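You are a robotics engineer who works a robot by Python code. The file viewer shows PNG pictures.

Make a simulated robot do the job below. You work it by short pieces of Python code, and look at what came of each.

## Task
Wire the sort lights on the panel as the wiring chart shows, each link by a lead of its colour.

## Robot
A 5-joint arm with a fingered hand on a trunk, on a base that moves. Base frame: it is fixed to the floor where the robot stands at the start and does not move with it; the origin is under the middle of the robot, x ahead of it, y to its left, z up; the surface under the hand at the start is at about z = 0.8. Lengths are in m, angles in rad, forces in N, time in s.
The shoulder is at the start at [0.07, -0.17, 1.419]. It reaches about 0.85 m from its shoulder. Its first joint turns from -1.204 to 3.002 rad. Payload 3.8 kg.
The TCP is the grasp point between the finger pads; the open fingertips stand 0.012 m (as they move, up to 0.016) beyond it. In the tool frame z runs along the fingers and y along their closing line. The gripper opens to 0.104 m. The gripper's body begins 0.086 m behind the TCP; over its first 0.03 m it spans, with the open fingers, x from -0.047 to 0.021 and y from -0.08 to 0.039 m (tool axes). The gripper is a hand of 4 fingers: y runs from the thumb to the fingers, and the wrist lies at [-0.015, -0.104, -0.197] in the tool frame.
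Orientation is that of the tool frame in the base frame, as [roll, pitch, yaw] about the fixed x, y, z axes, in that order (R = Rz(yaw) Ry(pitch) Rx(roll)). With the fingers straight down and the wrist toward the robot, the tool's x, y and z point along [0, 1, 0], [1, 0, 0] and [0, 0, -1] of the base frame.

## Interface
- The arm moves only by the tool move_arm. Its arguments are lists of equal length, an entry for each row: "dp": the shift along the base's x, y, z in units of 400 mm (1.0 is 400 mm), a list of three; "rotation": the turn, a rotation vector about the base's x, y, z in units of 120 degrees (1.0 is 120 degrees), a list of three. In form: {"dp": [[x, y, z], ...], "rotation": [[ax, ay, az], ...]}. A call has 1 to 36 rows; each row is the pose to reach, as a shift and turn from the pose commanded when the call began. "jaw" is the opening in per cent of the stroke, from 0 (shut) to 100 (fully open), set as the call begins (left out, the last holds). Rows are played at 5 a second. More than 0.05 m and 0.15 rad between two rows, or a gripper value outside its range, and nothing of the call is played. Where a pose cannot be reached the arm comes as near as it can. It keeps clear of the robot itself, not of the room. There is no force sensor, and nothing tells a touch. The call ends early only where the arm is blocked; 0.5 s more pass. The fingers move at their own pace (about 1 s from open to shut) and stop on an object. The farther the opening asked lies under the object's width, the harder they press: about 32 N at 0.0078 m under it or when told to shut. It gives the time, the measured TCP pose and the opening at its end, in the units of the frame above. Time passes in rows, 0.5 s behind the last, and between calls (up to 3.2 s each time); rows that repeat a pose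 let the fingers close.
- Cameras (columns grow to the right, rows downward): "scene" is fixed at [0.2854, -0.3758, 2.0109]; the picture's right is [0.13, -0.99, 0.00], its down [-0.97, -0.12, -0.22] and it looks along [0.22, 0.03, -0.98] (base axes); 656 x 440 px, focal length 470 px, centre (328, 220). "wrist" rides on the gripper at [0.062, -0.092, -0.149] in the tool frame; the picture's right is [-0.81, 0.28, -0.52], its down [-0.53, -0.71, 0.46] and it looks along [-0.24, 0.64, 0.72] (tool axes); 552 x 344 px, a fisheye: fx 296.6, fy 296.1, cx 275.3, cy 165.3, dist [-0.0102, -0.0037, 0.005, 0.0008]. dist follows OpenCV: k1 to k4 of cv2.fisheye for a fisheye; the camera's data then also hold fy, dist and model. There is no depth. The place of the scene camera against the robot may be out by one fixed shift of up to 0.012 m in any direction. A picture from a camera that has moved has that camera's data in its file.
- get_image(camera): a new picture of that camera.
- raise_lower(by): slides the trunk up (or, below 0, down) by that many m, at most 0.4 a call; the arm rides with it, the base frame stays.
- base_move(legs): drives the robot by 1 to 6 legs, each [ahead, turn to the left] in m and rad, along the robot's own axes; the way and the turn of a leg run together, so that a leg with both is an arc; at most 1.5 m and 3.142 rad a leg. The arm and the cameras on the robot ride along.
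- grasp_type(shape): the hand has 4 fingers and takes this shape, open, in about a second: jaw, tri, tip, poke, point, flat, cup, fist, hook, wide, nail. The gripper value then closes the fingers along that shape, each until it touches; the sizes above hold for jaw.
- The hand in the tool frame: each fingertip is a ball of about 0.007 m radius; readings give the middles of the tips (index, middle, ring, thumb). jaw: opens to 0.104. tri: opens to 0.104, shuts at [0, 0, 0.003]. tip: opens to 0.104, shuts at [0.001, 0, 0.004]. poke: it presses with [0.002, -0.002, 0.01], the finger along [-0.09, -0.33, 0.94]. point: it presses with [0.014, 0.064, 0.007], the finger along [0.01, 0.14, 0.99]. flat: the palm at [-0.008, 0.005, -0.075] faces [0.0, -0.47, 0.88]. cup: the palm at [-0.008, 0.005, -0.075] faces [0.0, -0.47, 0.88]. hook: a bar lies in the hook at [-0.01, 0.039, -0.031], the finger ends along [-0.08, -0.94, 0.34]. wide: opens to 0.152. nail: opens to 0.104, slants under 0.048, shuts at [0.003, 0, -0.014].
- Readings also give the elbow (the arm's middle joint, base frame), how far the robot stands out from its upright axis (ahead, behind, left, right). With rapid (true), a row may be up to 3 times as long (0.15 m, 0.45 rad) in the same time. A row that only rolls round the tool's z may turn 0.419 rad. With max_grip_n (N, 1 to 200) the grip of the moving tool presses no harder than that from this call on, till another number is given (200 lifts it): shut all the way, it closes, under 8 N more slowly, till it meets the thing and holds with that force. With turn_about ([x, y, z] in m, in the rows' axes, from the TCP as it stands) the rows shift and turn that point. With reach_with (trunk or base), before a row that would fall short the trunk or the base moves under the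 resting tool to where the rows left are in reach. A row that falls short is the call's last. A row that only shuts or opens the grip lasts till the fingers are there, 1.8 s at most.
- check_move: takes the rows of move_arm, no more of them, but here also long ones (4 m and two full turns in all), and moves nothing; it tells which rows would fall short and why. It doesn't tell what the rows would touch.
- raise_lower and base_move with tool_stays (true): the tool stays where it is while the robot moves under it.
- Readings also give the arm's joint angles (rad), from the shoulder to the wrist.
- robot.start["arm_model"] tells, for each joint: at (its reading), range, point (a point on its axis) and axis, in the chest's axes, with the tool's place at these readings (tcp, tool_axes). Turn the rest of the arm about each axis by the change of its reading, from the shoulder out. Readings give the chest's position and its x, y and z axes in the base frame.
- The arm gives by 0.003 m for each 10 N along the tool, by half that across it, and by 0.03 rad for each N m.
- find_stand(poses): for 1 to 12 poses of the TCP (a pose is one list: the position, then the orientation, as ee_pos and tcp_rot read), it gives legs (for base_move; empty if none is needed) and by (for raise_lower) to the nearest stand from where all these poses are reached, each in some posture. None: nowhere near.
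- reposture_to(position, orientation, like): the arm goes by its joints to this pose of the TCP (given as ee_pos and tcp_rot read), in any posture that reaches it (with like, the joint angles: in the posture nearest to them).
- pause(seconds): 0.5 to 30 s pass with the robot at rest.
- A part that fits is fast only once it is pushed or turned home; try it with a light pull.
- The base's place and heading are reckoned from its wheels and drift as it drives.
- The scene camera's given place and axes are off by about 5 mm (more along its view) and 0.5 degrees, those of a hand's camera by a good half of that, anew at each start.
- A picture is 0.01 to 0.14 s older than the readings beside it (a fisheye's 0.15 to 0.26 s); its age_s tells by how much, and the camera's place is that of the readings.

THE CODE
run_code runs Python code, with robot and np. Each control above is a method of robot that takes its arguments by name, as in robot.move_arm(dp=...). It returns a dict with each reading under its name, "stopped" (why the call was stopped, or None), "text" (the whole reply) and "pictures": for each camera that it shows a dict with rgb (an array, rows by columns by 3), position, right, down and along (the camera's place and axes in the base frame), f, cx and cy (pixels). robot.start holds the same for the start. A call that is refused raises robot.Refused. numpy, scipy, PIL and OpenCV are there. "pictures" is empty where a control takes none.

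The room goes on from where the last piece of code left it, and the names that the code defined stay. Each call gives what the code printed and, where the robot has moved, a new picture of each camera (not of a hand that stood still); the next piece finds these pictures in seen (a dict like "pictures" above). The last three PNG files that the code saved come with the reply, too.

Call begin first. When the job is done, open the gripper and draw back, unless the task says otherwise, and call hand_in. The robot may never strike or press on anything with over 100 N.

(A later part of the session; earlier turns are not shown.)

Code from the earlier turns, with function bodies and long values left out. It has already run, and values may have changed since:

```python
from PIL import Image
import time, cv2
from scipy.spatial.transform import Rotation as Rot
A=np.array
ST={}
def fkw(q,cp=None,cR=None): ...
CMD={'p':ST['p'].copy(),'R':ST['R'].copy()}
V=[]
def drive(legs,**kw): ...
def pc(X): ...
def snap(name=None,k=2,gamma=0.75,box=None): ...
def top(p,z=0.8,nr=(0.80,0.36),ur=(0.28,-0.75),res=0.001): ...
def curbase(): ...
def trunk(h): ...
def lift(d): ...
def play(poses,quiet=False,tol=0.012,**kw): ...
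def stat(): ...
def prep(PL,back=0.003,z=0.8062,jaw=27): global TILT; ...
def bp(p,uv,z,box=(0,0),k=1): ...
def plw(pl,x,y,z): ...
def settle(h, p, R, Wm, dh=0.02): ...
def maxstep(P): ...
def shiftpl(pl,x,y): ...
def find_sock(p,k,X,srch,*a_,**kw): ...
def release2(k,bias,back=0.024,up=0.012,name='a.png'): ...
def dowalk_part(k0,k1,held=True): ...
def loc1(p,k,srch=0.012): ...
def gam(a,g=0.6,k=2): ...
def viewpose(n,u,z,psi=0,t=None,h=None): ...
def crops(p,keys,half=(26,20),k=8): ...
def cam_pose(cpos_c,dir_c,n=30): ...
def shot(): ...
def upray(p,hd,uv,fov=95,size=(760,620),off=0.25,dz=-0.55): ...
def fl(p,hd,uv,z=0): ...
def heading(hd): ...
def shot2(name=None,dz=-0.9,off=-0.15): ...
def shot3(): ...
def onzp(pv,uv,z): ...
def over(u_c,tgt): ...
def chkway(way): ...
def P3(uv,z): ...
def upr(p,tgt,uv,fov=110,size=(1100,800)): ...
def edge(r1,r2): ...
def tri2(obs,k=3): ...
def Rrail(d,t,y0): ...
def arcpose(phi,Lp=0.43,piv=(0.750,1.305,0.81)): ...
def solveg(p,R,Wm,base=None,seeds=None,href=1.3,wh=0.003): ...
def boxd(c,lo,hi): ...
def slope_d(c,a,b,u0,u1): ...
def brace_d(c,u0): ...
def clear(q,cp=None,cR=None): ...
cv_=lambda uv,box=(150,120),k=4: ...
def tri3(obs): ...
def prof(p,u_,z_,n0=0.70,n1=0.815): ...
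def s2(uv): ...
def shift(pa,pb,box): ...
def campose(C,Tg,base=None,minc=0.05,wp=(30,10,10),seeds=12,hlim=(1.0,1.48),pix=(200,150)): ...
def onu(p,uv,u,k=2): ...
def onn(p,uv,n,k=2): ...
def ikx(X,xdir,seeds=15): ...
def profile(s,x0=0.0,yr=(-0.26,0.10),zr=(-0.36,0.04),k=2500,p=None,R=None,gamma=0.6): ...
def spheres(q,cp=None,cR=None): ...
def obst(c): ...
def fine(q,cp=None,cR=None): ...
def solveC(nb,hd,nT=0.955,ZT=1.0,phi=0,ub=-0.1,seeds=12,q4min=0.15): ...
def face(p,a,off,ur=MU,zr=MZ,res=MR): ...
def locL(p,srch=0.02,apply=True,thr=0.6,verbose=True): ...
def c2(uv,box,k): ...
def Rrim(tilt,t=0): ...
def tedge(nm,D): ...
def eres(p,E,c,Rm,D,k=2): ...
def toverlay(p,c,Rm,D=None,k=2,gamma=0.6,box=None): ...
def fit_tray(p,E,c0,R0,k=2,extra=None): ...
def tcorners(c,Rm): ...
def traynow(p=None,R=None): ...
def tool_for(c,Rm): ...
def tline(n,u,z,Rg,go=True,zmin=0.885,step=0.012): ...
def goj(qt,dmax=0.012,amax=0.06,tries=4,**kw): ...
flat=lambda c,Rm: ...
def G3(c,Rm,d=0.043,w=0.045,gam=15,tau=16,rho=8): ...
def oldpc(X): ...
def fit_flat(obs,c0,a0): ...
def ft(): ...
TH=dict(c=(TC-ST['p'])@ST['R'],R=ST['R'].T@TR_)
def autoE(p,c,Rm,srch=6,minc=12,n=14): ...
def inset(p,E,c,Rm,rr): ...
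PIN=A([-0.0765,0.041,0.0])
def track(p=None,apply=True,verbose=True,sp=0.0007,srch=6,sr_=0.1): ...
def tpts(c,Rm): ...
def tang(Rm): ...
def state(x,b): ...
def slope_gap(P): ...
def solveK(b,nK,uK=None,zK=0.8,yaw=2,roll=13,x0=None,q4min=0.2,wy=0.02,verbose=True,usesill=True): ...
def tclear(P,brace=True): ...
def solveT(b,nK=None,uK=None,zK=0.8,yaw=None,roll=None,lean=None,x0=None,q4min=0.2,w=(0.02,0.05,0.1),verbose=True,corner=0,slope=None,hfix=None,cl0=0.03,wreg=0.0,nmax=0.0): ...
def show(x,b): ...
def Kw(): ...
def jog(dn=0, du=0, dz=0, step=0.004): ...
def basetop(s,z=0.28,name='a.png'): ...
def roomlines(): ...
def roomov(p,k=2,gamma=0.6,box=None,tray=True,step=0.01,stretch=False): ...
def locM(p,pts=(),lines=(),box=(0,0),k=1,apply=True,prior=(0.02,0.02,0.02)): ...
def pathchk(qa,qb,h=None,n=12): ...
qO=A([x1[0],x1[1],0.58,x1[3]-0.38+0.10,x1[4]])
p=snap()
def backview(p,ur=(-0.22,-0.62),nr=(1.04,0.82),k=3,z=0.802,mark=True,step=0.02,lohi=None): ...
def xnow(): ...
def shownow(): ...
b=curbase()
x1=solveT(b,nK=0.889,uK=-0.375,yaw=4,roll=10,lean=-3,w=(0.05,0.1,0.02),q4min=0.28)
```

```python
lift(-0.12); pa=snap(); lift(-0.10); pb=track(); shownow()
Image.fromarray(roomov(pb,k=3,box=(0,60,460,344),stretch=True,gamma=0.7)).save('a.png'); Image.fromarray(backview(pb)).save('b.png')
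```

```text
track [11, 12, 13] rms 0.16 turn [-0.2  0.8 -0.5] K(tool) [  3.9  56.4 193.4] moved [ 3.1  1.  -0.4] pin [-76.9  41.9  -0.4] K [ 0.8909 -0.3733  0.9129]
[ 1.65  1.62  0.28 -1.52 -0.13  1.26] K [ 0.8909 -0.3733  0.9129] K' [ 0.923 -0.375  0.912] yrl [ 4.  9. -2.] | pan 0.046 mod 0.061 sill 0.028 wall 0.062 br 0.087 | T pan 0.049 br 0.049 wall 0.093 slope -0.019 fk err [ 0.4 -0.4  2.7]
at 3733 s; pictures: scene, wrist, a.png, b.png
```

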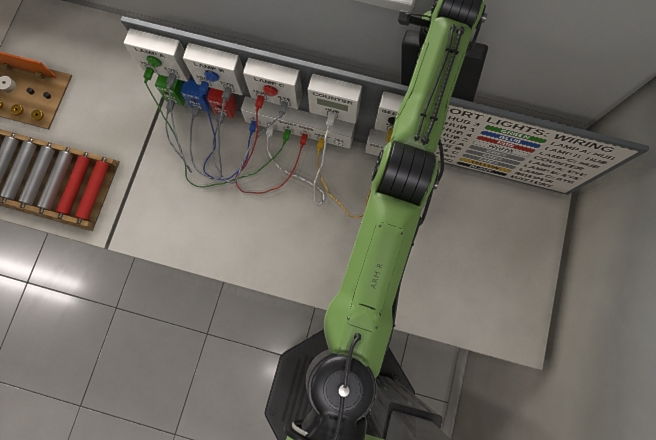

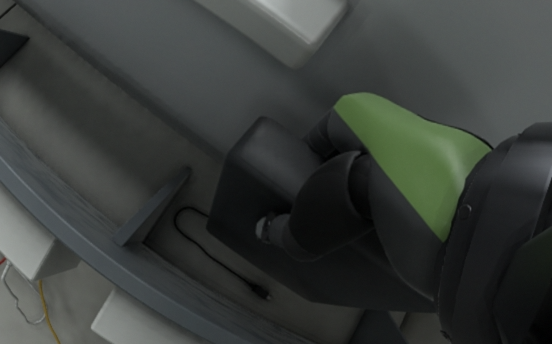

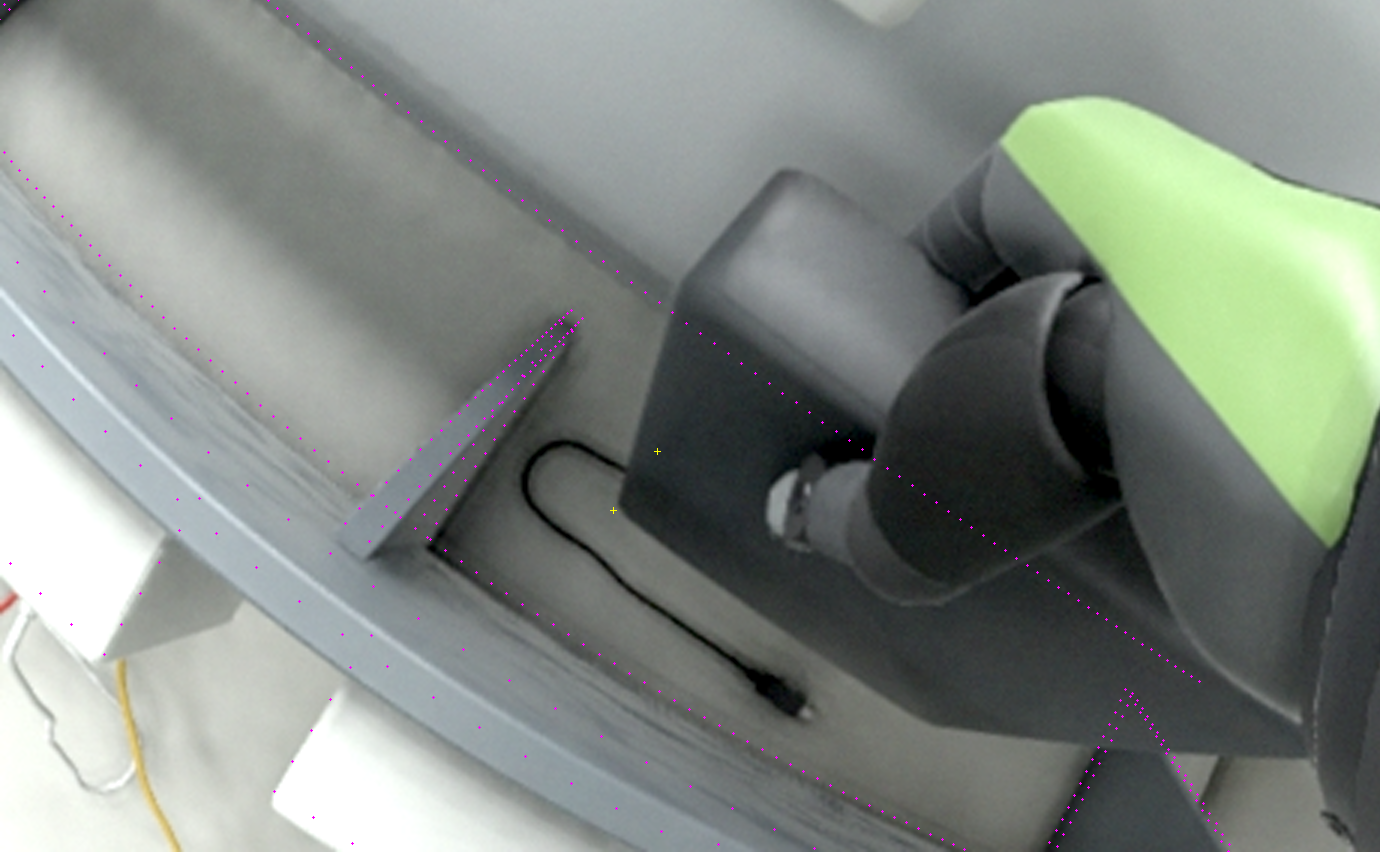

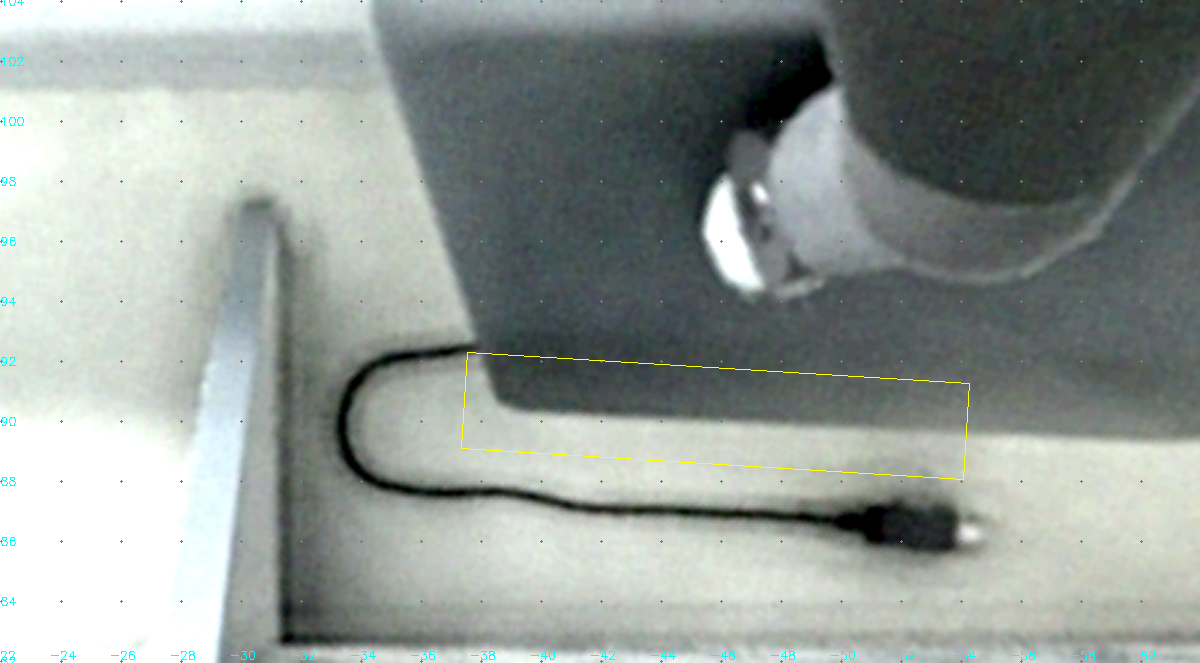

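```python
def kway(n,u,z,yaw,roll,lean,step=0.006,w=(0.05,0.1,0.1),slope=None,q4min=0.12,cl0=0.022):
    b=curbase(); x=xnow(); c,Rm=traynow(); C=pc(tcorners(c,Rm)); s0=np.r_[C[0,:2],C[:,2].min(),tang(Rm)]; s1=A([s0[i] if v is None else v for i,v in enumerate((n,u,z,yaw,roll,lean))])
    m=max(1,int(np.ceil(max(np.linalg.norm((s1-s0)[:3])/step,np.abs(s1-s0)[3:].max()/2.5)))); xs=[]; a0,B0,_=fkw(ST['q']); dp=ST['p']-a0; dR=ST['R']@B0.T
    for k in range(1,m+1):
        s=s0+(s1-s0)*k/m; x=solveT(b,nK=s[0],uK=s[1],zK=s[2],yaw=s[3],roll=s[4],lean=s[5],x0=x,w=w,hfix=ST['cp'][2],verbose=False,q4min=q4min,slope=slope,cl0=cl0,wreg=0.3); xs.append(x)
    return xs
def kgo(*a,go=True,minc=0.012,**kw):
    xs=kway(*a,**kw); b=curbase(); show(xs[-1],b); worst=min(min(v for k,v in fine(x[:5]).items()) for x in xs)
    if not go or worst<minc: print('not played, worst',worst); return False
    a0,B0,_=fkw(ST['q']); dp=CMD['p']-a0; dp=dp if np.linalg.norm(dp)<0.004 else 0*dp
    ok=play([fkw(x[:5])[:2] for x in xs]); shownow(); return ok
kgo(0.882,-0.372,None,3,11,-4)
lift(0.822-pc(tcorners(*traynow()))[:,2].min()); pb=track(); shownow()
Image.fromarray(roomov(pb,k=3,box=(0,60,460,344),stretch=True,gamma=0.7)).save('a.png'); Image.fromarray(backview(pb)).save('b.png')
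```

```text
[ 1.62  1.6   0.27 -1.54 -0.12  1.26] K [ 0.882 -0.372  0.914] K' [ 0.914 -0.374  0.912] yrl [ 3. 11. -4.] wr [ 0.863 -0.398  1.335] | pan 0.041 mod 0.056 sill 0.022 wall 0.065 br 0.079 | T pan 0.043 br 0.044 wall 0.098 slope -0.026
[ 1.62  1.6   0.27 -1.54 -0.13  1.26] K [ 0.8828 -0.3742  0.9118] K' [ 0.915 -0.376  0.91 ] yrl [ 3. 11. -3.] | pan 0.042 mod 0.057 sill 0.022 wall 0.064 br 0.08 | T pan 0.044 br 0.045 wall 0.098 slope -0.027 fk err [0.6 0.5 2.3]
track [2, 2, 14] rms 0.72 turn [ 1.6  6.7 -2.2] K(tool) [ 27.   49.2 192.9] moved [23.1 -7.1 -0.5] pin [-76.7  43.8   0.5] K [ 0.8729 -0.3523  0.8286]
[ 1.62  1.6   0.27 -1.53 -0.13  1.17] K [ 0.8729 -0.3523  0.8286] K' [ 0.905 -0.354  0.825] yrl [ 3.  4. -6.] | pan 0.037 mod 0.049 sill 0.044 wall 0.066 br 0.062 | T pan 0.035 br 0.030 wall 0.098 slope -0.078 fk err [-0.4  1.5  0.8]
at 3736 s; pictures: scene, wrist, a.png, b.png
```

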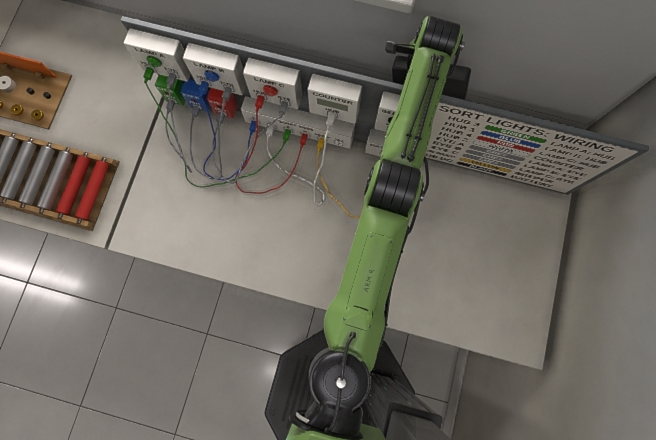

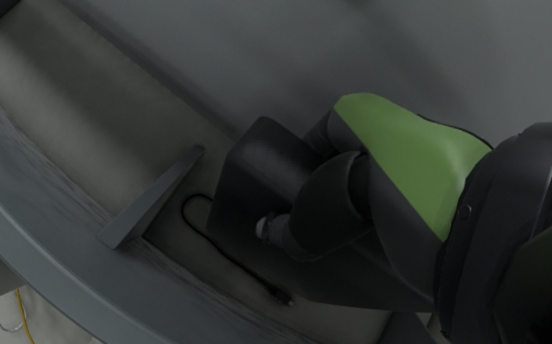

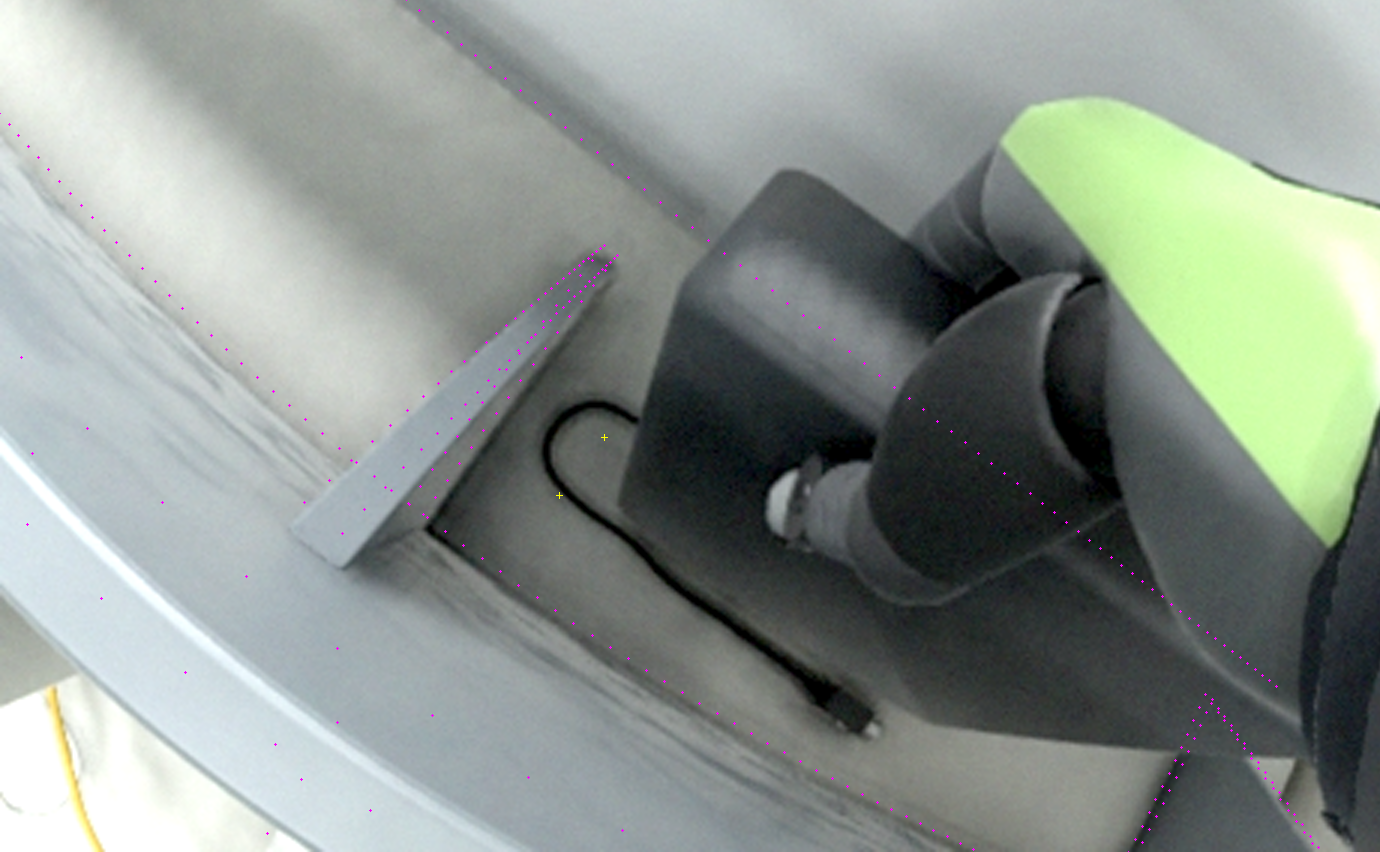

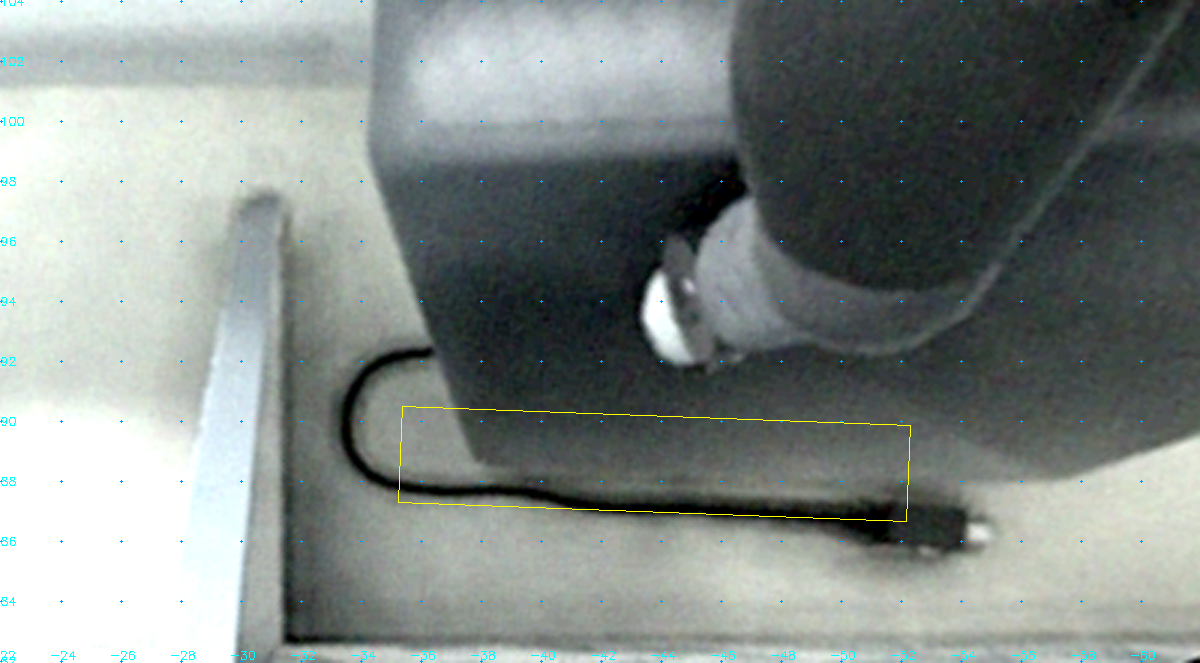

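```python
Rb=Rot.from_rotvec(-np.radians([1.6,6.7,-2.2])).as_matrix()@TH['R']; TH.update(R=Rb,c=-Rb@PIN); track(V[-2]); THG=dict(TH)
_track=track; _autoE=autoE
def autoE(p,c,Rm,srch=6,minc=3.0,n=16): return _autoE(p,c,Rm,srch,minc,n)
SEG=dict(Lb=(-0.40,0.40),Bb=(-0.42,0.42),Rb=(0.05,0.45))
def track(p=None,srch=3,lim=0.008,**kw):
    old=dict(TH); k0=tcorners(TH['c'],TH['R'])[0]; p=_track(p,srch=srch,sr_=0.02,**kw)
    if np.linalg.norm(tcorners(TH['c'],TH['R'])[0]-k0)>lim: print('  track rejected'); TH.update(old)
    return p
track(pb); shownow()
def view(p=None,ur=None,name='a.png',box=(130,110,350,330)):
    p=snap() if p is None else p; K=pc(tcorners(*traynow(p['tp'],p['tR']))[0])[0]; ur=(round(K[1]+0.10,2),round(K[1]-0.24,2)) if ur is None else ur
    a=backview(p,ur=ur); b_=roomov(p,k=3,box=box,stretch=True,gamma=0.75); Image.fromarray(np.hstack([a[:660],b_[:660]])).save(name); return p
view(pb);
```

```text
track [11, 12, 13] rms 0.15 turn [ 0. -0. -0.] K(tool) [  3.9  56.4 193.4] moved [-1.1  0.2  0.2] pin [-76.9  41.9  -0.4] K [ 0.8909 -0.3733  0.9129]
track [16, 2, 16] rms 0.25 turn [-0.2  0.1  0. ] K(tool) [  4.4  57.1 193. ] moved [ 0.5  0.7 -0.3] pin [-76.8  41.8  -0.4] K [ 0.8824 -0.374   0.8256]
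[ 1.62  1.6   0.27 -1.53 -0.13  1.17] K [ 0.8824 -0.374   0.8256] K' [ 0.915 -0.376  0.824] yrl [ 3. 11. -3.] | pan 0.037 mod 0.049 sill 0.044 wall 0.066 br 0.062 | T pan 0.043 br 0.032 wall 0.098 slope -0.071 fk err [-0.4  1.5  0.8]
at 3736 s; pictures: a.png
```

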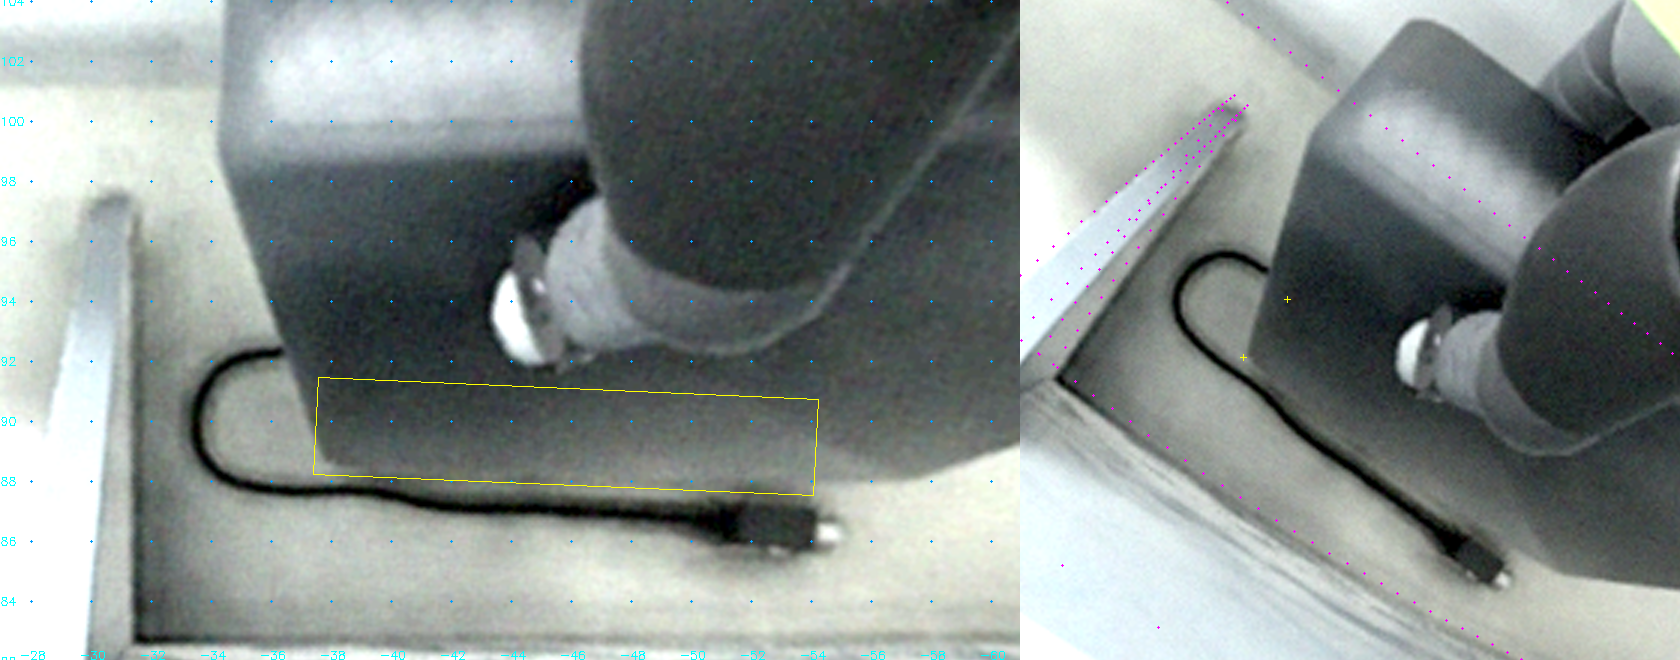

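```python
def zlow(): return pc(tcorners(*traynow()))[:,2].min()
lift(0.806-zlow()); shownow()
kgo(0.884,-0.372,0.8000,4,10,-3,step=0.002)
p=track(); kgo(0.915,-0.372,0.8000,12,9,-1,step=0.005); p=track(); view(p);
```

```text
[ 1.62  1.6   0.27 -1.53 -0.12  1.15] K [ 0.883  -0.3719  0.8093] K' [ 0.915 -0.374  0.808] yrl [ 3. 11. -3.] | pan 0.03 mod 0.049 sill 0.053 wall 0.065 br 0.06 | T pan 0.044 br 0.027 wall 0.098 slope -0.079 fk err [ 0.2 -2.4 -0.3]
[ 1.63  1.61  0.24 -1.51 -0.12  1.15] K [ 0.884 -0.372  0.802] K' [ 0.916 -0.374  0.8  ] yrl [ 4. 10. -3.] wr [ 0.863 -0.405  1.223] | pan 0.026 mod 0.044 sill 0.058 wall 0.064 br 0.06 | T pan 0.042 br 0.030 wall 0.096 slope -0.082
[ 1.64  1.61  0.25 -1.52 -0.12  1.15] K [ 0.8836 -0.3719  0.8022] K' [ 0.916 -0.374  0.8  ] yrl [ 4. 10. -4.] | pan 0.027 mod 0.045 sill 0.059 wall 0.064 br 0.061 | T pan 0.042 br 0.030 wall 0.096 slope -0.082 fk err [-0.3 -0.9  0.5]
track [15, 16] rms 0.09 turn [-0.2  0.   0.1] K(tool) [  4.6  57.7 192.6] moved [ 0.1  0.6 -0.4] pin [-76.5  41.8  -0.3] K [ 0.8843 -0.3717  0.8024]
[ 1.6   1.61  0.23 -1.43  0.03  1.15] K [ 0.915 -0.372  0.8  ] K' [ 0.946 -0.379  0.8  ] yrl [12.  9.  0.] wr [ 0.864 -0.405  1.218] | pan 0.028 mod 0.046 sill 0.057 wall 0.053 br 0.066 | T pan 0.047 br 0.039 wall 0.075 slope -0.074
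[ 1.6   1.61  0.23 -1.43  0.03  1.15] K [ 0.9142 -0.3711  0.7999] K' [ 0.946 -0.378  0.8  ] yrl [12.  9. -0.] | pan 0.028 mod 0.046 sill 0.058 wall 0.053 br 0.066 | T pan 0.046 br 0.038 wall 0.075 slope -0.075 fk err [-0.  -1.5  0.6]
track [10, 13, 16] rms 0.89 turn [ 1.4 -0.3 -1.6] K(tool) [  3.7  51.4 195.2] moved [-0.8 -6.2  2.6] pin [-77.6  43.    1. ] K [ 0.9075 -0.3715  0.7992]
at 3740 s; pictures: scene, wrist, a.png
```

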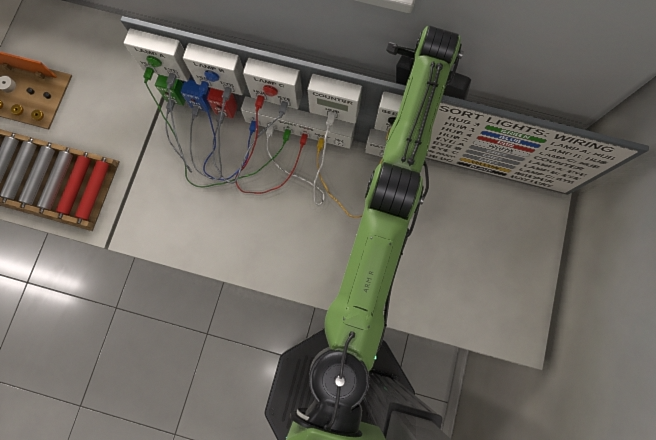

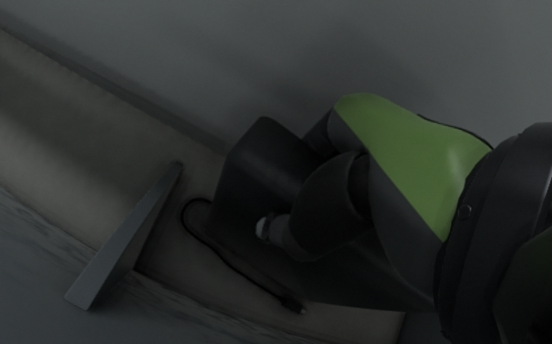

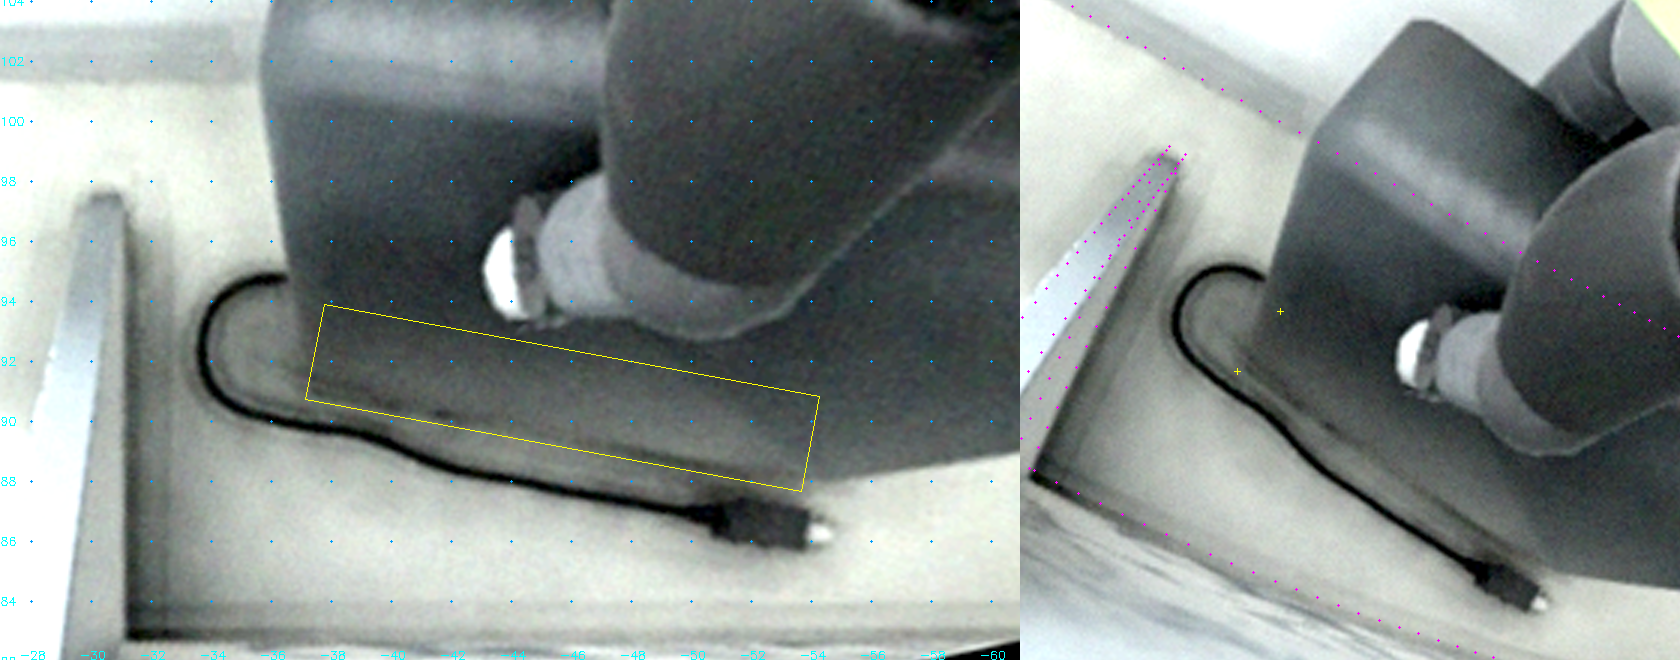

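```python
SEG=dict(Lb=(-0.40,0.30),Rb=(0.05,0.45))
TH.update(THG); track(V[-2]); track(V[-1]); shownow()
kgo(0.945,-0.365,0.8000,22,7,1,step=0.005); p=track(); view(p);
```

```text
track [15, 16] rms 0.11 turn [-0.4  0.1  0.1] K(tool) [  4.4  57.6 192.6] moved [ 0.5  1.2 -0.8] pin [-76.5  41.8  -0.3] K [ 0.8843 -0.3718  0.8024]
track [13, 16] rms 0.16 turn [-0.1  0.   0.1] K(tool) [  4.5  58.1 192.5] moved [ 0.   0.5 -0.2] pin [-76.5  41.8  -0.3] K [ 0.9147 -0.3712  0.7999]
[ 1.6   1.61  0.23 -1.43  0.03  1.15] K [ 0.9147 -0.3712  0.7999] K' [ 0.946 -0.378  0.8  ] yrl [13.  9.  0.] | pan 0.028 mod 0.046 sill 0.058 wall 0.053 br 0.066 | T pan 0.046 br 0.039 wall 0.075 slope -0.075 fk err [-0.  -1.5  0.6]
[ 1.55  1.61  0.21 -1.35  0.23  1.15] K [ 0.945 -0.365  0.8  ] K' [ 0.975 -0.377  0.802] yrl [23.  6.  3.] wr [ 0.865 -0.398  1.214] | pan 0.03 mod 0.047 sill 0.052 wall 0.041 br 0.066 | T pan 0.047 br 0.043 wall 0.054 slope -0.078
[ 1.55  1.61  0.21 -1.36  0.23  1.15] K [ 0.9426 -0.3659  0.7992] K' [ 0.972 -0.378  0.801] yrl [22.  6.  3.] | pan 0.03 mod 0.047 sill 0.052 wall 0.042 br 0.066 | T pan 0.045 br 0.043 wall 0.056 slope -0.079 fk err [ 0.7 -0.1  1.3]
track [15, 16] rms 0.41 turn [ 0.4  0.3 -0.4] K(tool) [  5.8  56.7 192.8] moved [ 1.3 -1.4  0.4] pin [-76.5  41.8  -0.5] K [ 0.9415 -0.3643  0.7992]
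at 3742 s; pictures: scene, wrist, a.png
```

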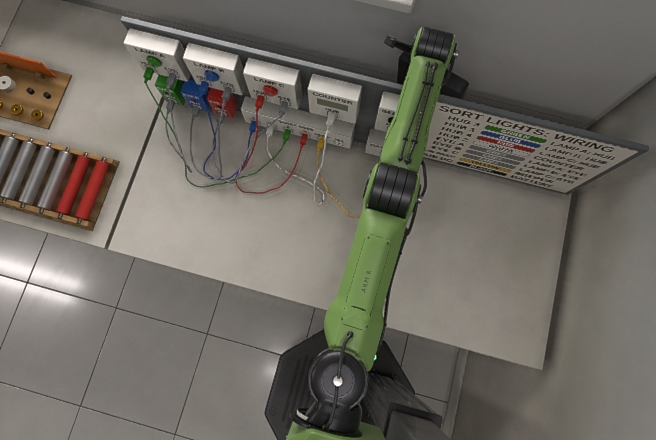

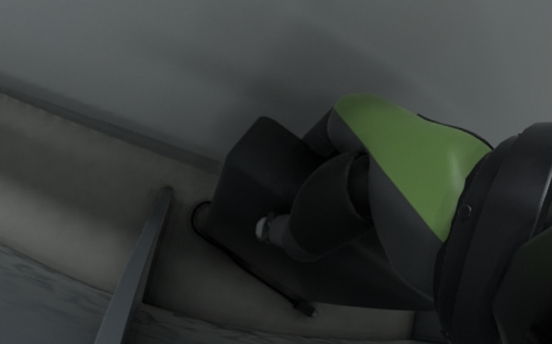

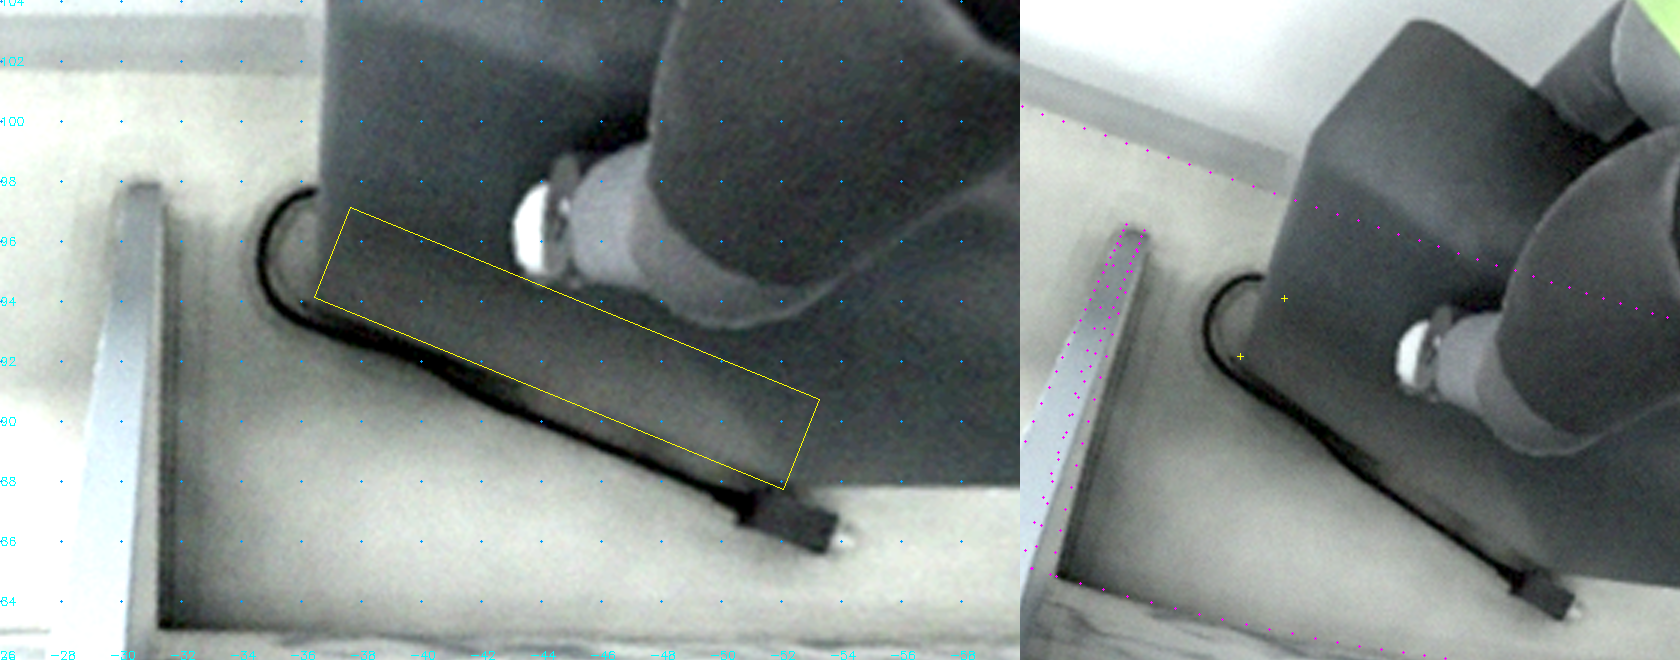

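```python
kgo(0.972,-0.352,0.8000,30,6,4,step=0.004); p=track(); view(p);
```

```text
[ 1.45  1.57  0.19 -1.29  0.43  1.15] K [ 0.972 -0.352  0.8  ] K' [ 1.    -0.368  0.803] yrl [30.  5.  6.] wr [ 0.865 -0.369  1.208] | pan 0.031 mod 0.044 sill 0.037 wall 0.033 br 0.057 | T pan 0.044 br 0.035 wall 0.029 slope -0.074
[ 1.46  1.57  0.19 -1.29  0.43  1.15] K [ 0.9719 -0.3517  0.7995] K' [ 1.    -0.368  0.803] yrl [30.  5.  5.] | pan 0.032 mod 0.044 sill 0.037 wall 0.033 br 0.058 | T pan 0.044 br 0.035 wall 0.029 slope -0.074 fk err [ 0.1 -1.   1. ]
track [10, 12] rms 0.81 turn [-0.4  0.1  0.4] K(tool) [  5.6  57.9 192.5] moved [-0.2  1.2 -0.3] pin [-76.5  41.8  -0.4] K [ 0.9729 -0.3523  0.7996]
at 3744 s; pictures: scene, wrist, a.png
```

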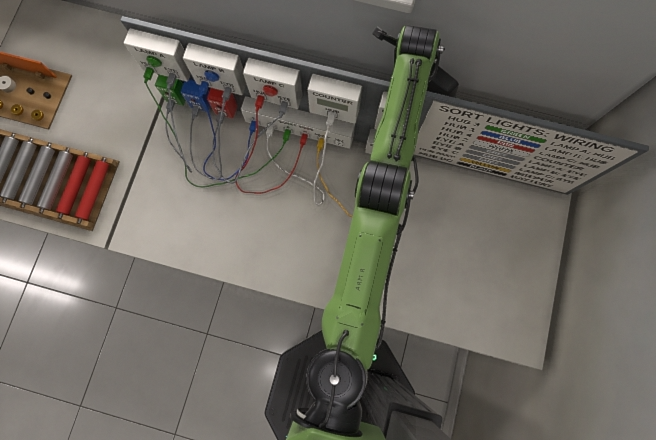

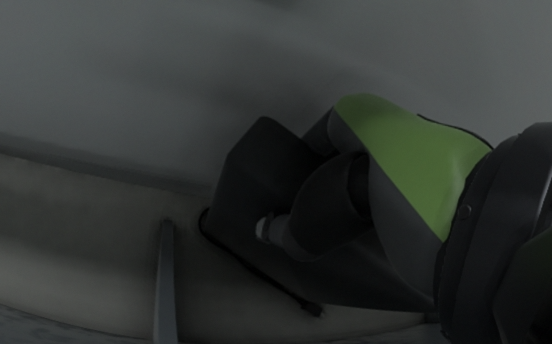

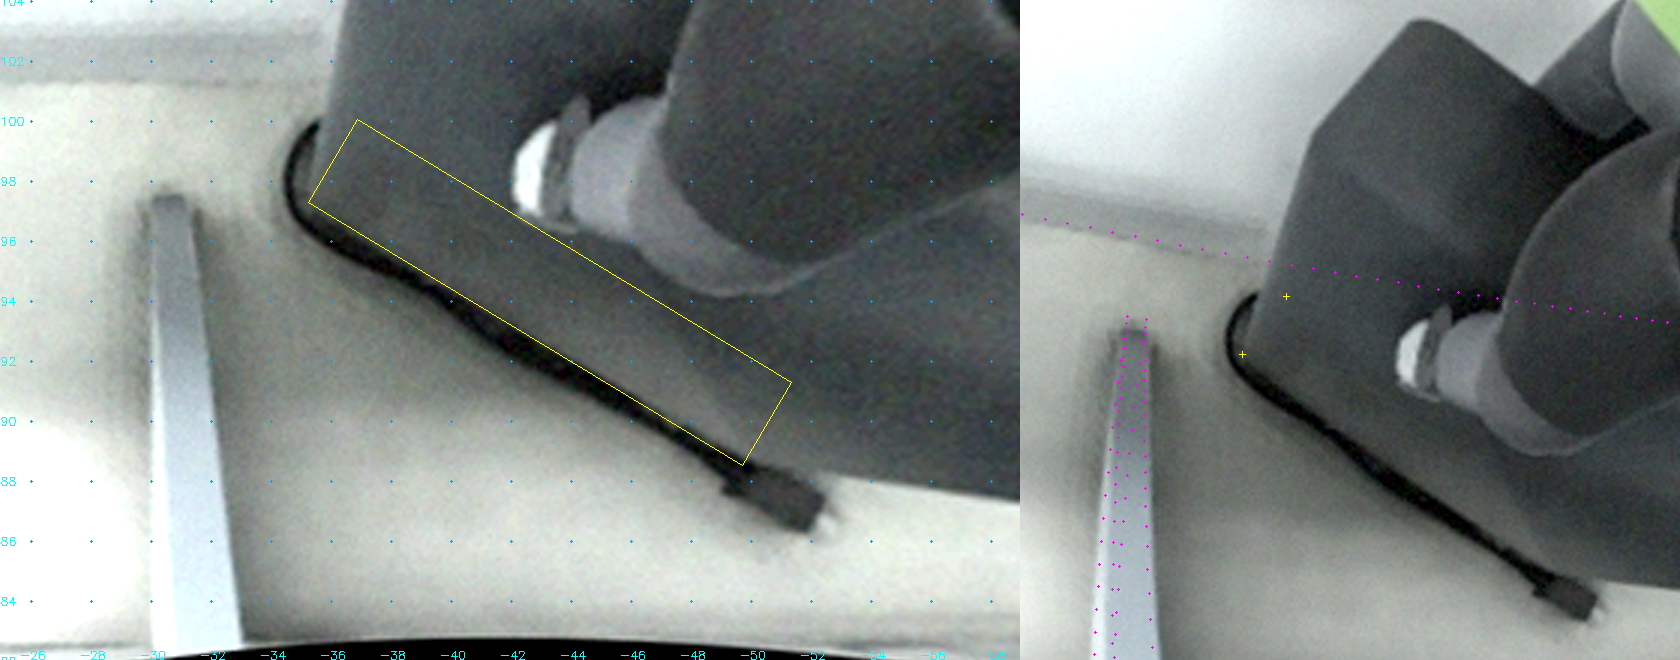

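```python
kgo(0.986,-0.333,0.8000,24,9,9,step=0.004,w=(0.05,0.1,0.02)); p=track(); view(p,name='a.png')
kgo(0.987,-0.325,0.8000,5,14,11,step=0.004,w=(0.08,0.1,0.01)); p=track(); view(p,name='b.png');
```

```text
[ 1.37  1.5   0.21 -1.26  0.39  1.15] K [ 0.986 -0.333  0.8  ] K' [ 1.015 -0.346  0.806] yrl [24.  9. 10.] wr [ 0.863 -0.322  1.204] | pan 0.031 mod 0.04 sill 0.03 wall 0.029 br 0.04 | T pan 0.058 br 0.017 wall 0.014 slope -0.044
[ 1.37  1.5   0.22 -1.26  0.4   1.15] K [ 0.9853 -0.3326  0.802 ] K' [ 1.014 -0.346  0.808] yrl [24.  9. 11.] | pan 0.031 mod 0.04 sill 0.03 wall 0.03 br 0.04 | T pan 0.057 br 0.017 wall 0.015 slope -0.044 fk err [ 0.5 -1.1 -1. ]
track [11, 16] rms 1.4 turn [ 5.2 -1.1 -2.8] K(tool) [  3.3  40.4 197. ] moved [ -2.2 -17.5   4.5] pin [-76.8  42.7  -1. ] K [ 0.9674 -0.3301  0.7992]
  track rejected
[ 1.45  1.48  0.2  -1.21  0.05  1.15] K [ 0.987 -0.325  0.8  ] K' [ 1.018 -0.328  0.806] yrl [ 5. 14. 11.] wr [ 0.862 -0.316  1.204] | pan 0.02 mod 0.039 sill 0.03 wall 0.026 br 0.037 | T pan 0.091 br 0.009 wall 0.011 slope 0.005
[ 1.45  1.48  0.2  -1.22  0.06  1.16] K [ 0.9879 -0.3237  0.8006] K' [ 1.019 -0.327  0.807] yrl [ 5. 14. 11.] | pan 0.021 mod 0.04 sill 0.03 wall 0.026 br 0.038 | T pan 0.092 br 0.009 wall 0.010 slope 0.006 fk err [-1.2 -1.2  0.8]
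track [14, 16] rms 0.96 turn [0.1 0.3 0.4] K(tool) [  6.6  57.3 192.7] moved [ 1.  -0.6  0.2] pin [-76.5  41.5  -0.2] K [ 0.9872 -0.3228  0.8004]
at 3748 s; pictures: scene, wrist, a.png, b.png
```

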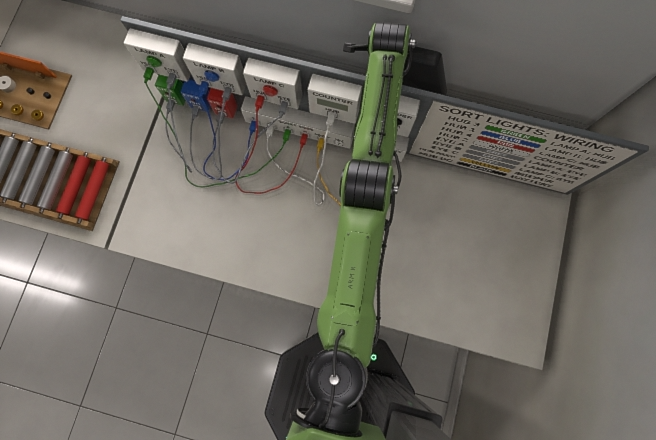

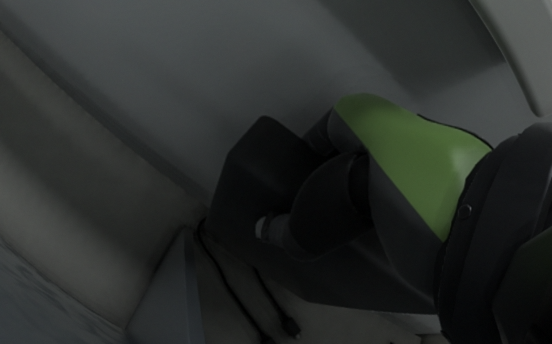

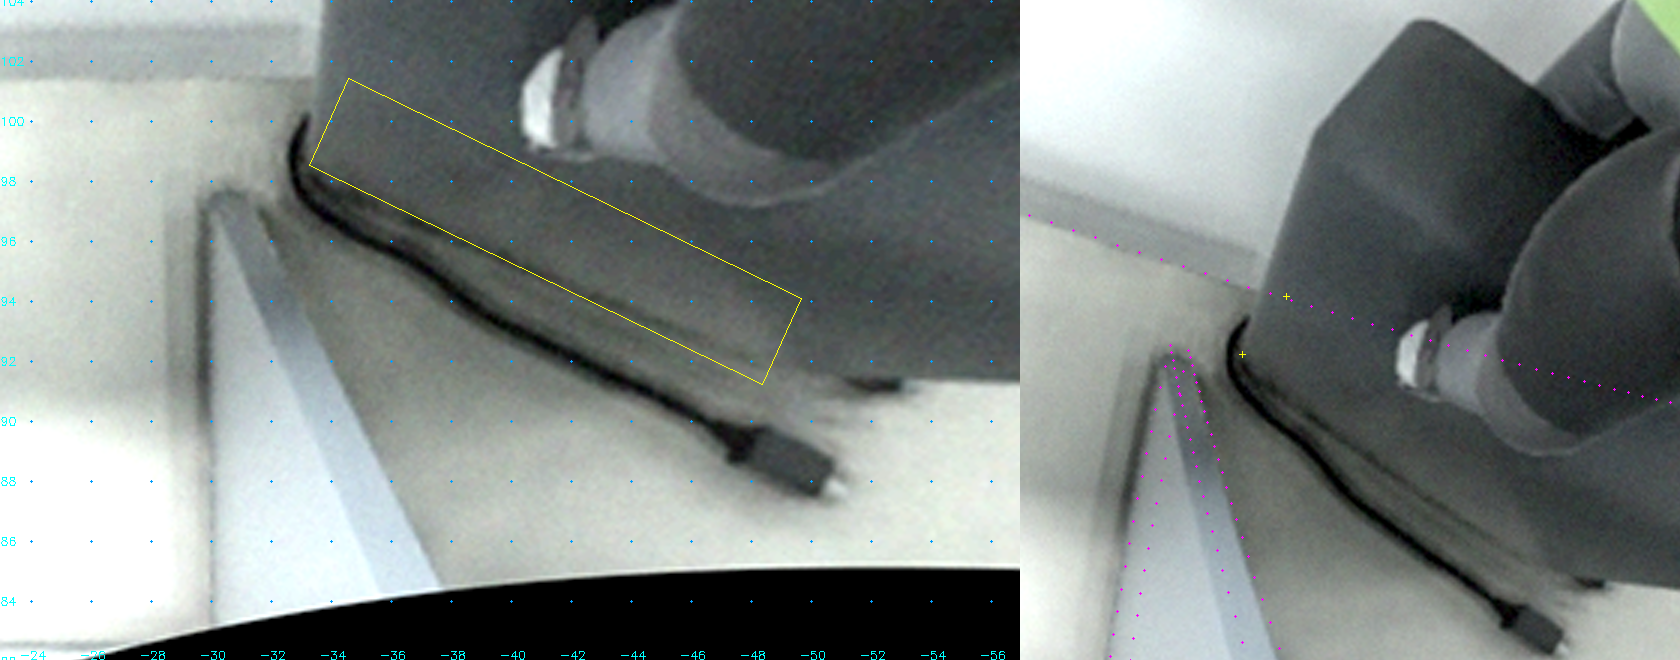

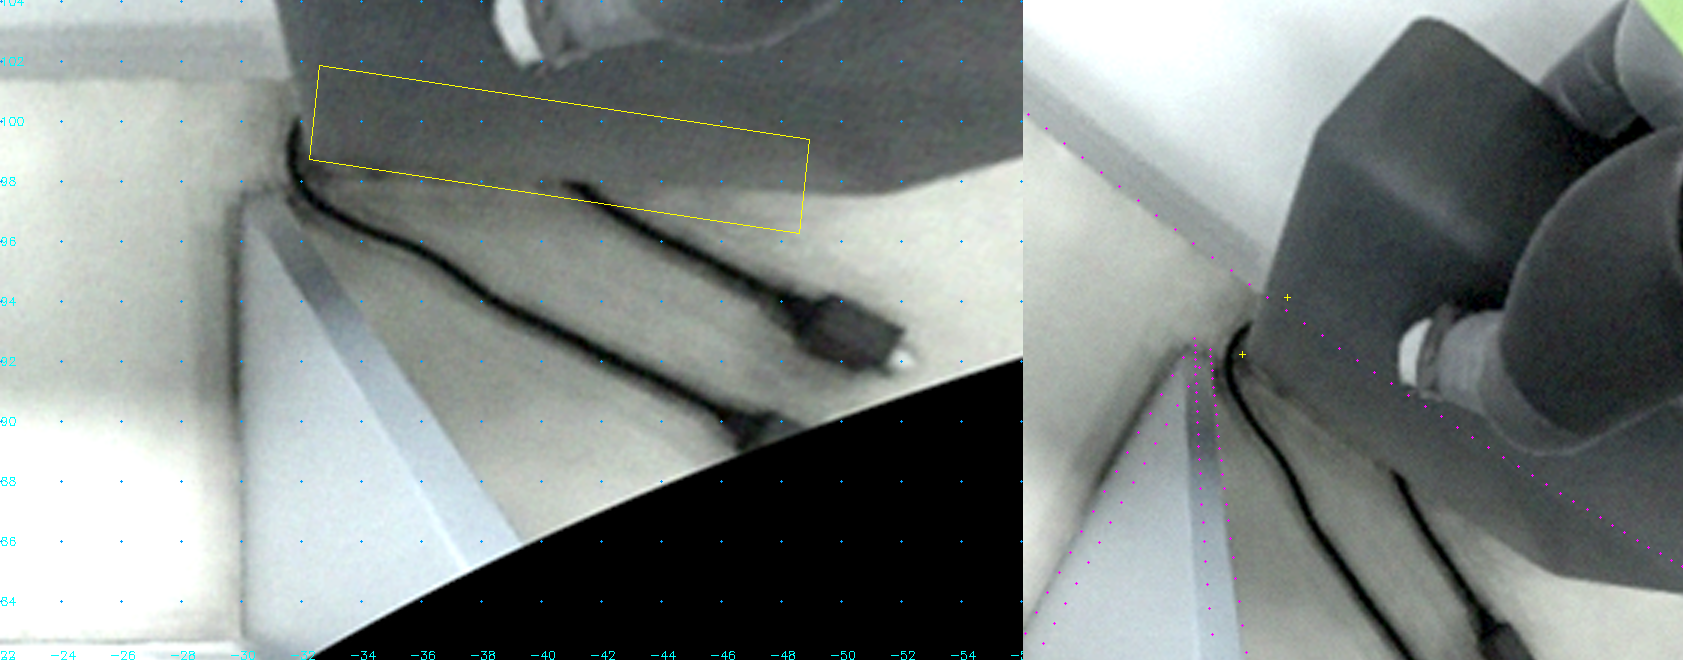

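```python
SEG=dict(Lb=(-0.40,0.15),Rb=(0.05,0.45))
drive([[0.02,0]]); p=track(lim=0.005); shownow(); view(p,name='a.png')
drive([[0.02,0]]); p=track(lim=0.005); shownow(); view(p,name='b.png'); stat()
```

```text
track [15, 16] rms 0.98 turn [-0.2  0.3  0.3] K(tool) [  7.2  58.1 192.4] moved [ 0.6  0.8 -0.3] pin [-76.5  41.5  -0.2] K [ 0.9874 -0.3027  0.7991]
[ 1.45  1.48  0.2  -1.22  0.06  1.15] K [ 0.9874 -0.3027  0.7991] K' [ 1.019 -0.306  0.806] yrl [ 6. 13. 12.] | pan 0.02 mod 0.039 sill 0.031 wall 0.026 br 0.037 | T pan 0.089 br 0.003 wall 0.010 slope 0.003 fk err [-0.4  0.6  0.4]
track [15, 16] rms 0.59 turn [-0.1 -0.2  0.3] K(tool) [  6.3  58.7 192.3] moved [-0.9  0.5 -0.1] pin [-76.5  41.5  -0.2] K [ 0.9865 -0.285   0.8001]
[ 1.45  1.48  0.2  -1.21  0.06  1.15] K [ 0.9865 -0.285   0.8001] K' [ 1.018 -0.289  0.807] yrl [ 6. 13. 12.] | pan 0.021 mod 0.04 sill 0.03 wall 0.025 br 0.041 | T pan 0.087 br 0.000 wall 0.011 slope 0.002 fk err [ 2.   0.8 -0.2]
tool [ 0.946 -0.276  0.997] base [ 0.074 -0.415  1.154] 90.5 gw -0.0008
at 3751 s; pictures: scene, wrist, a.png, b.png
```

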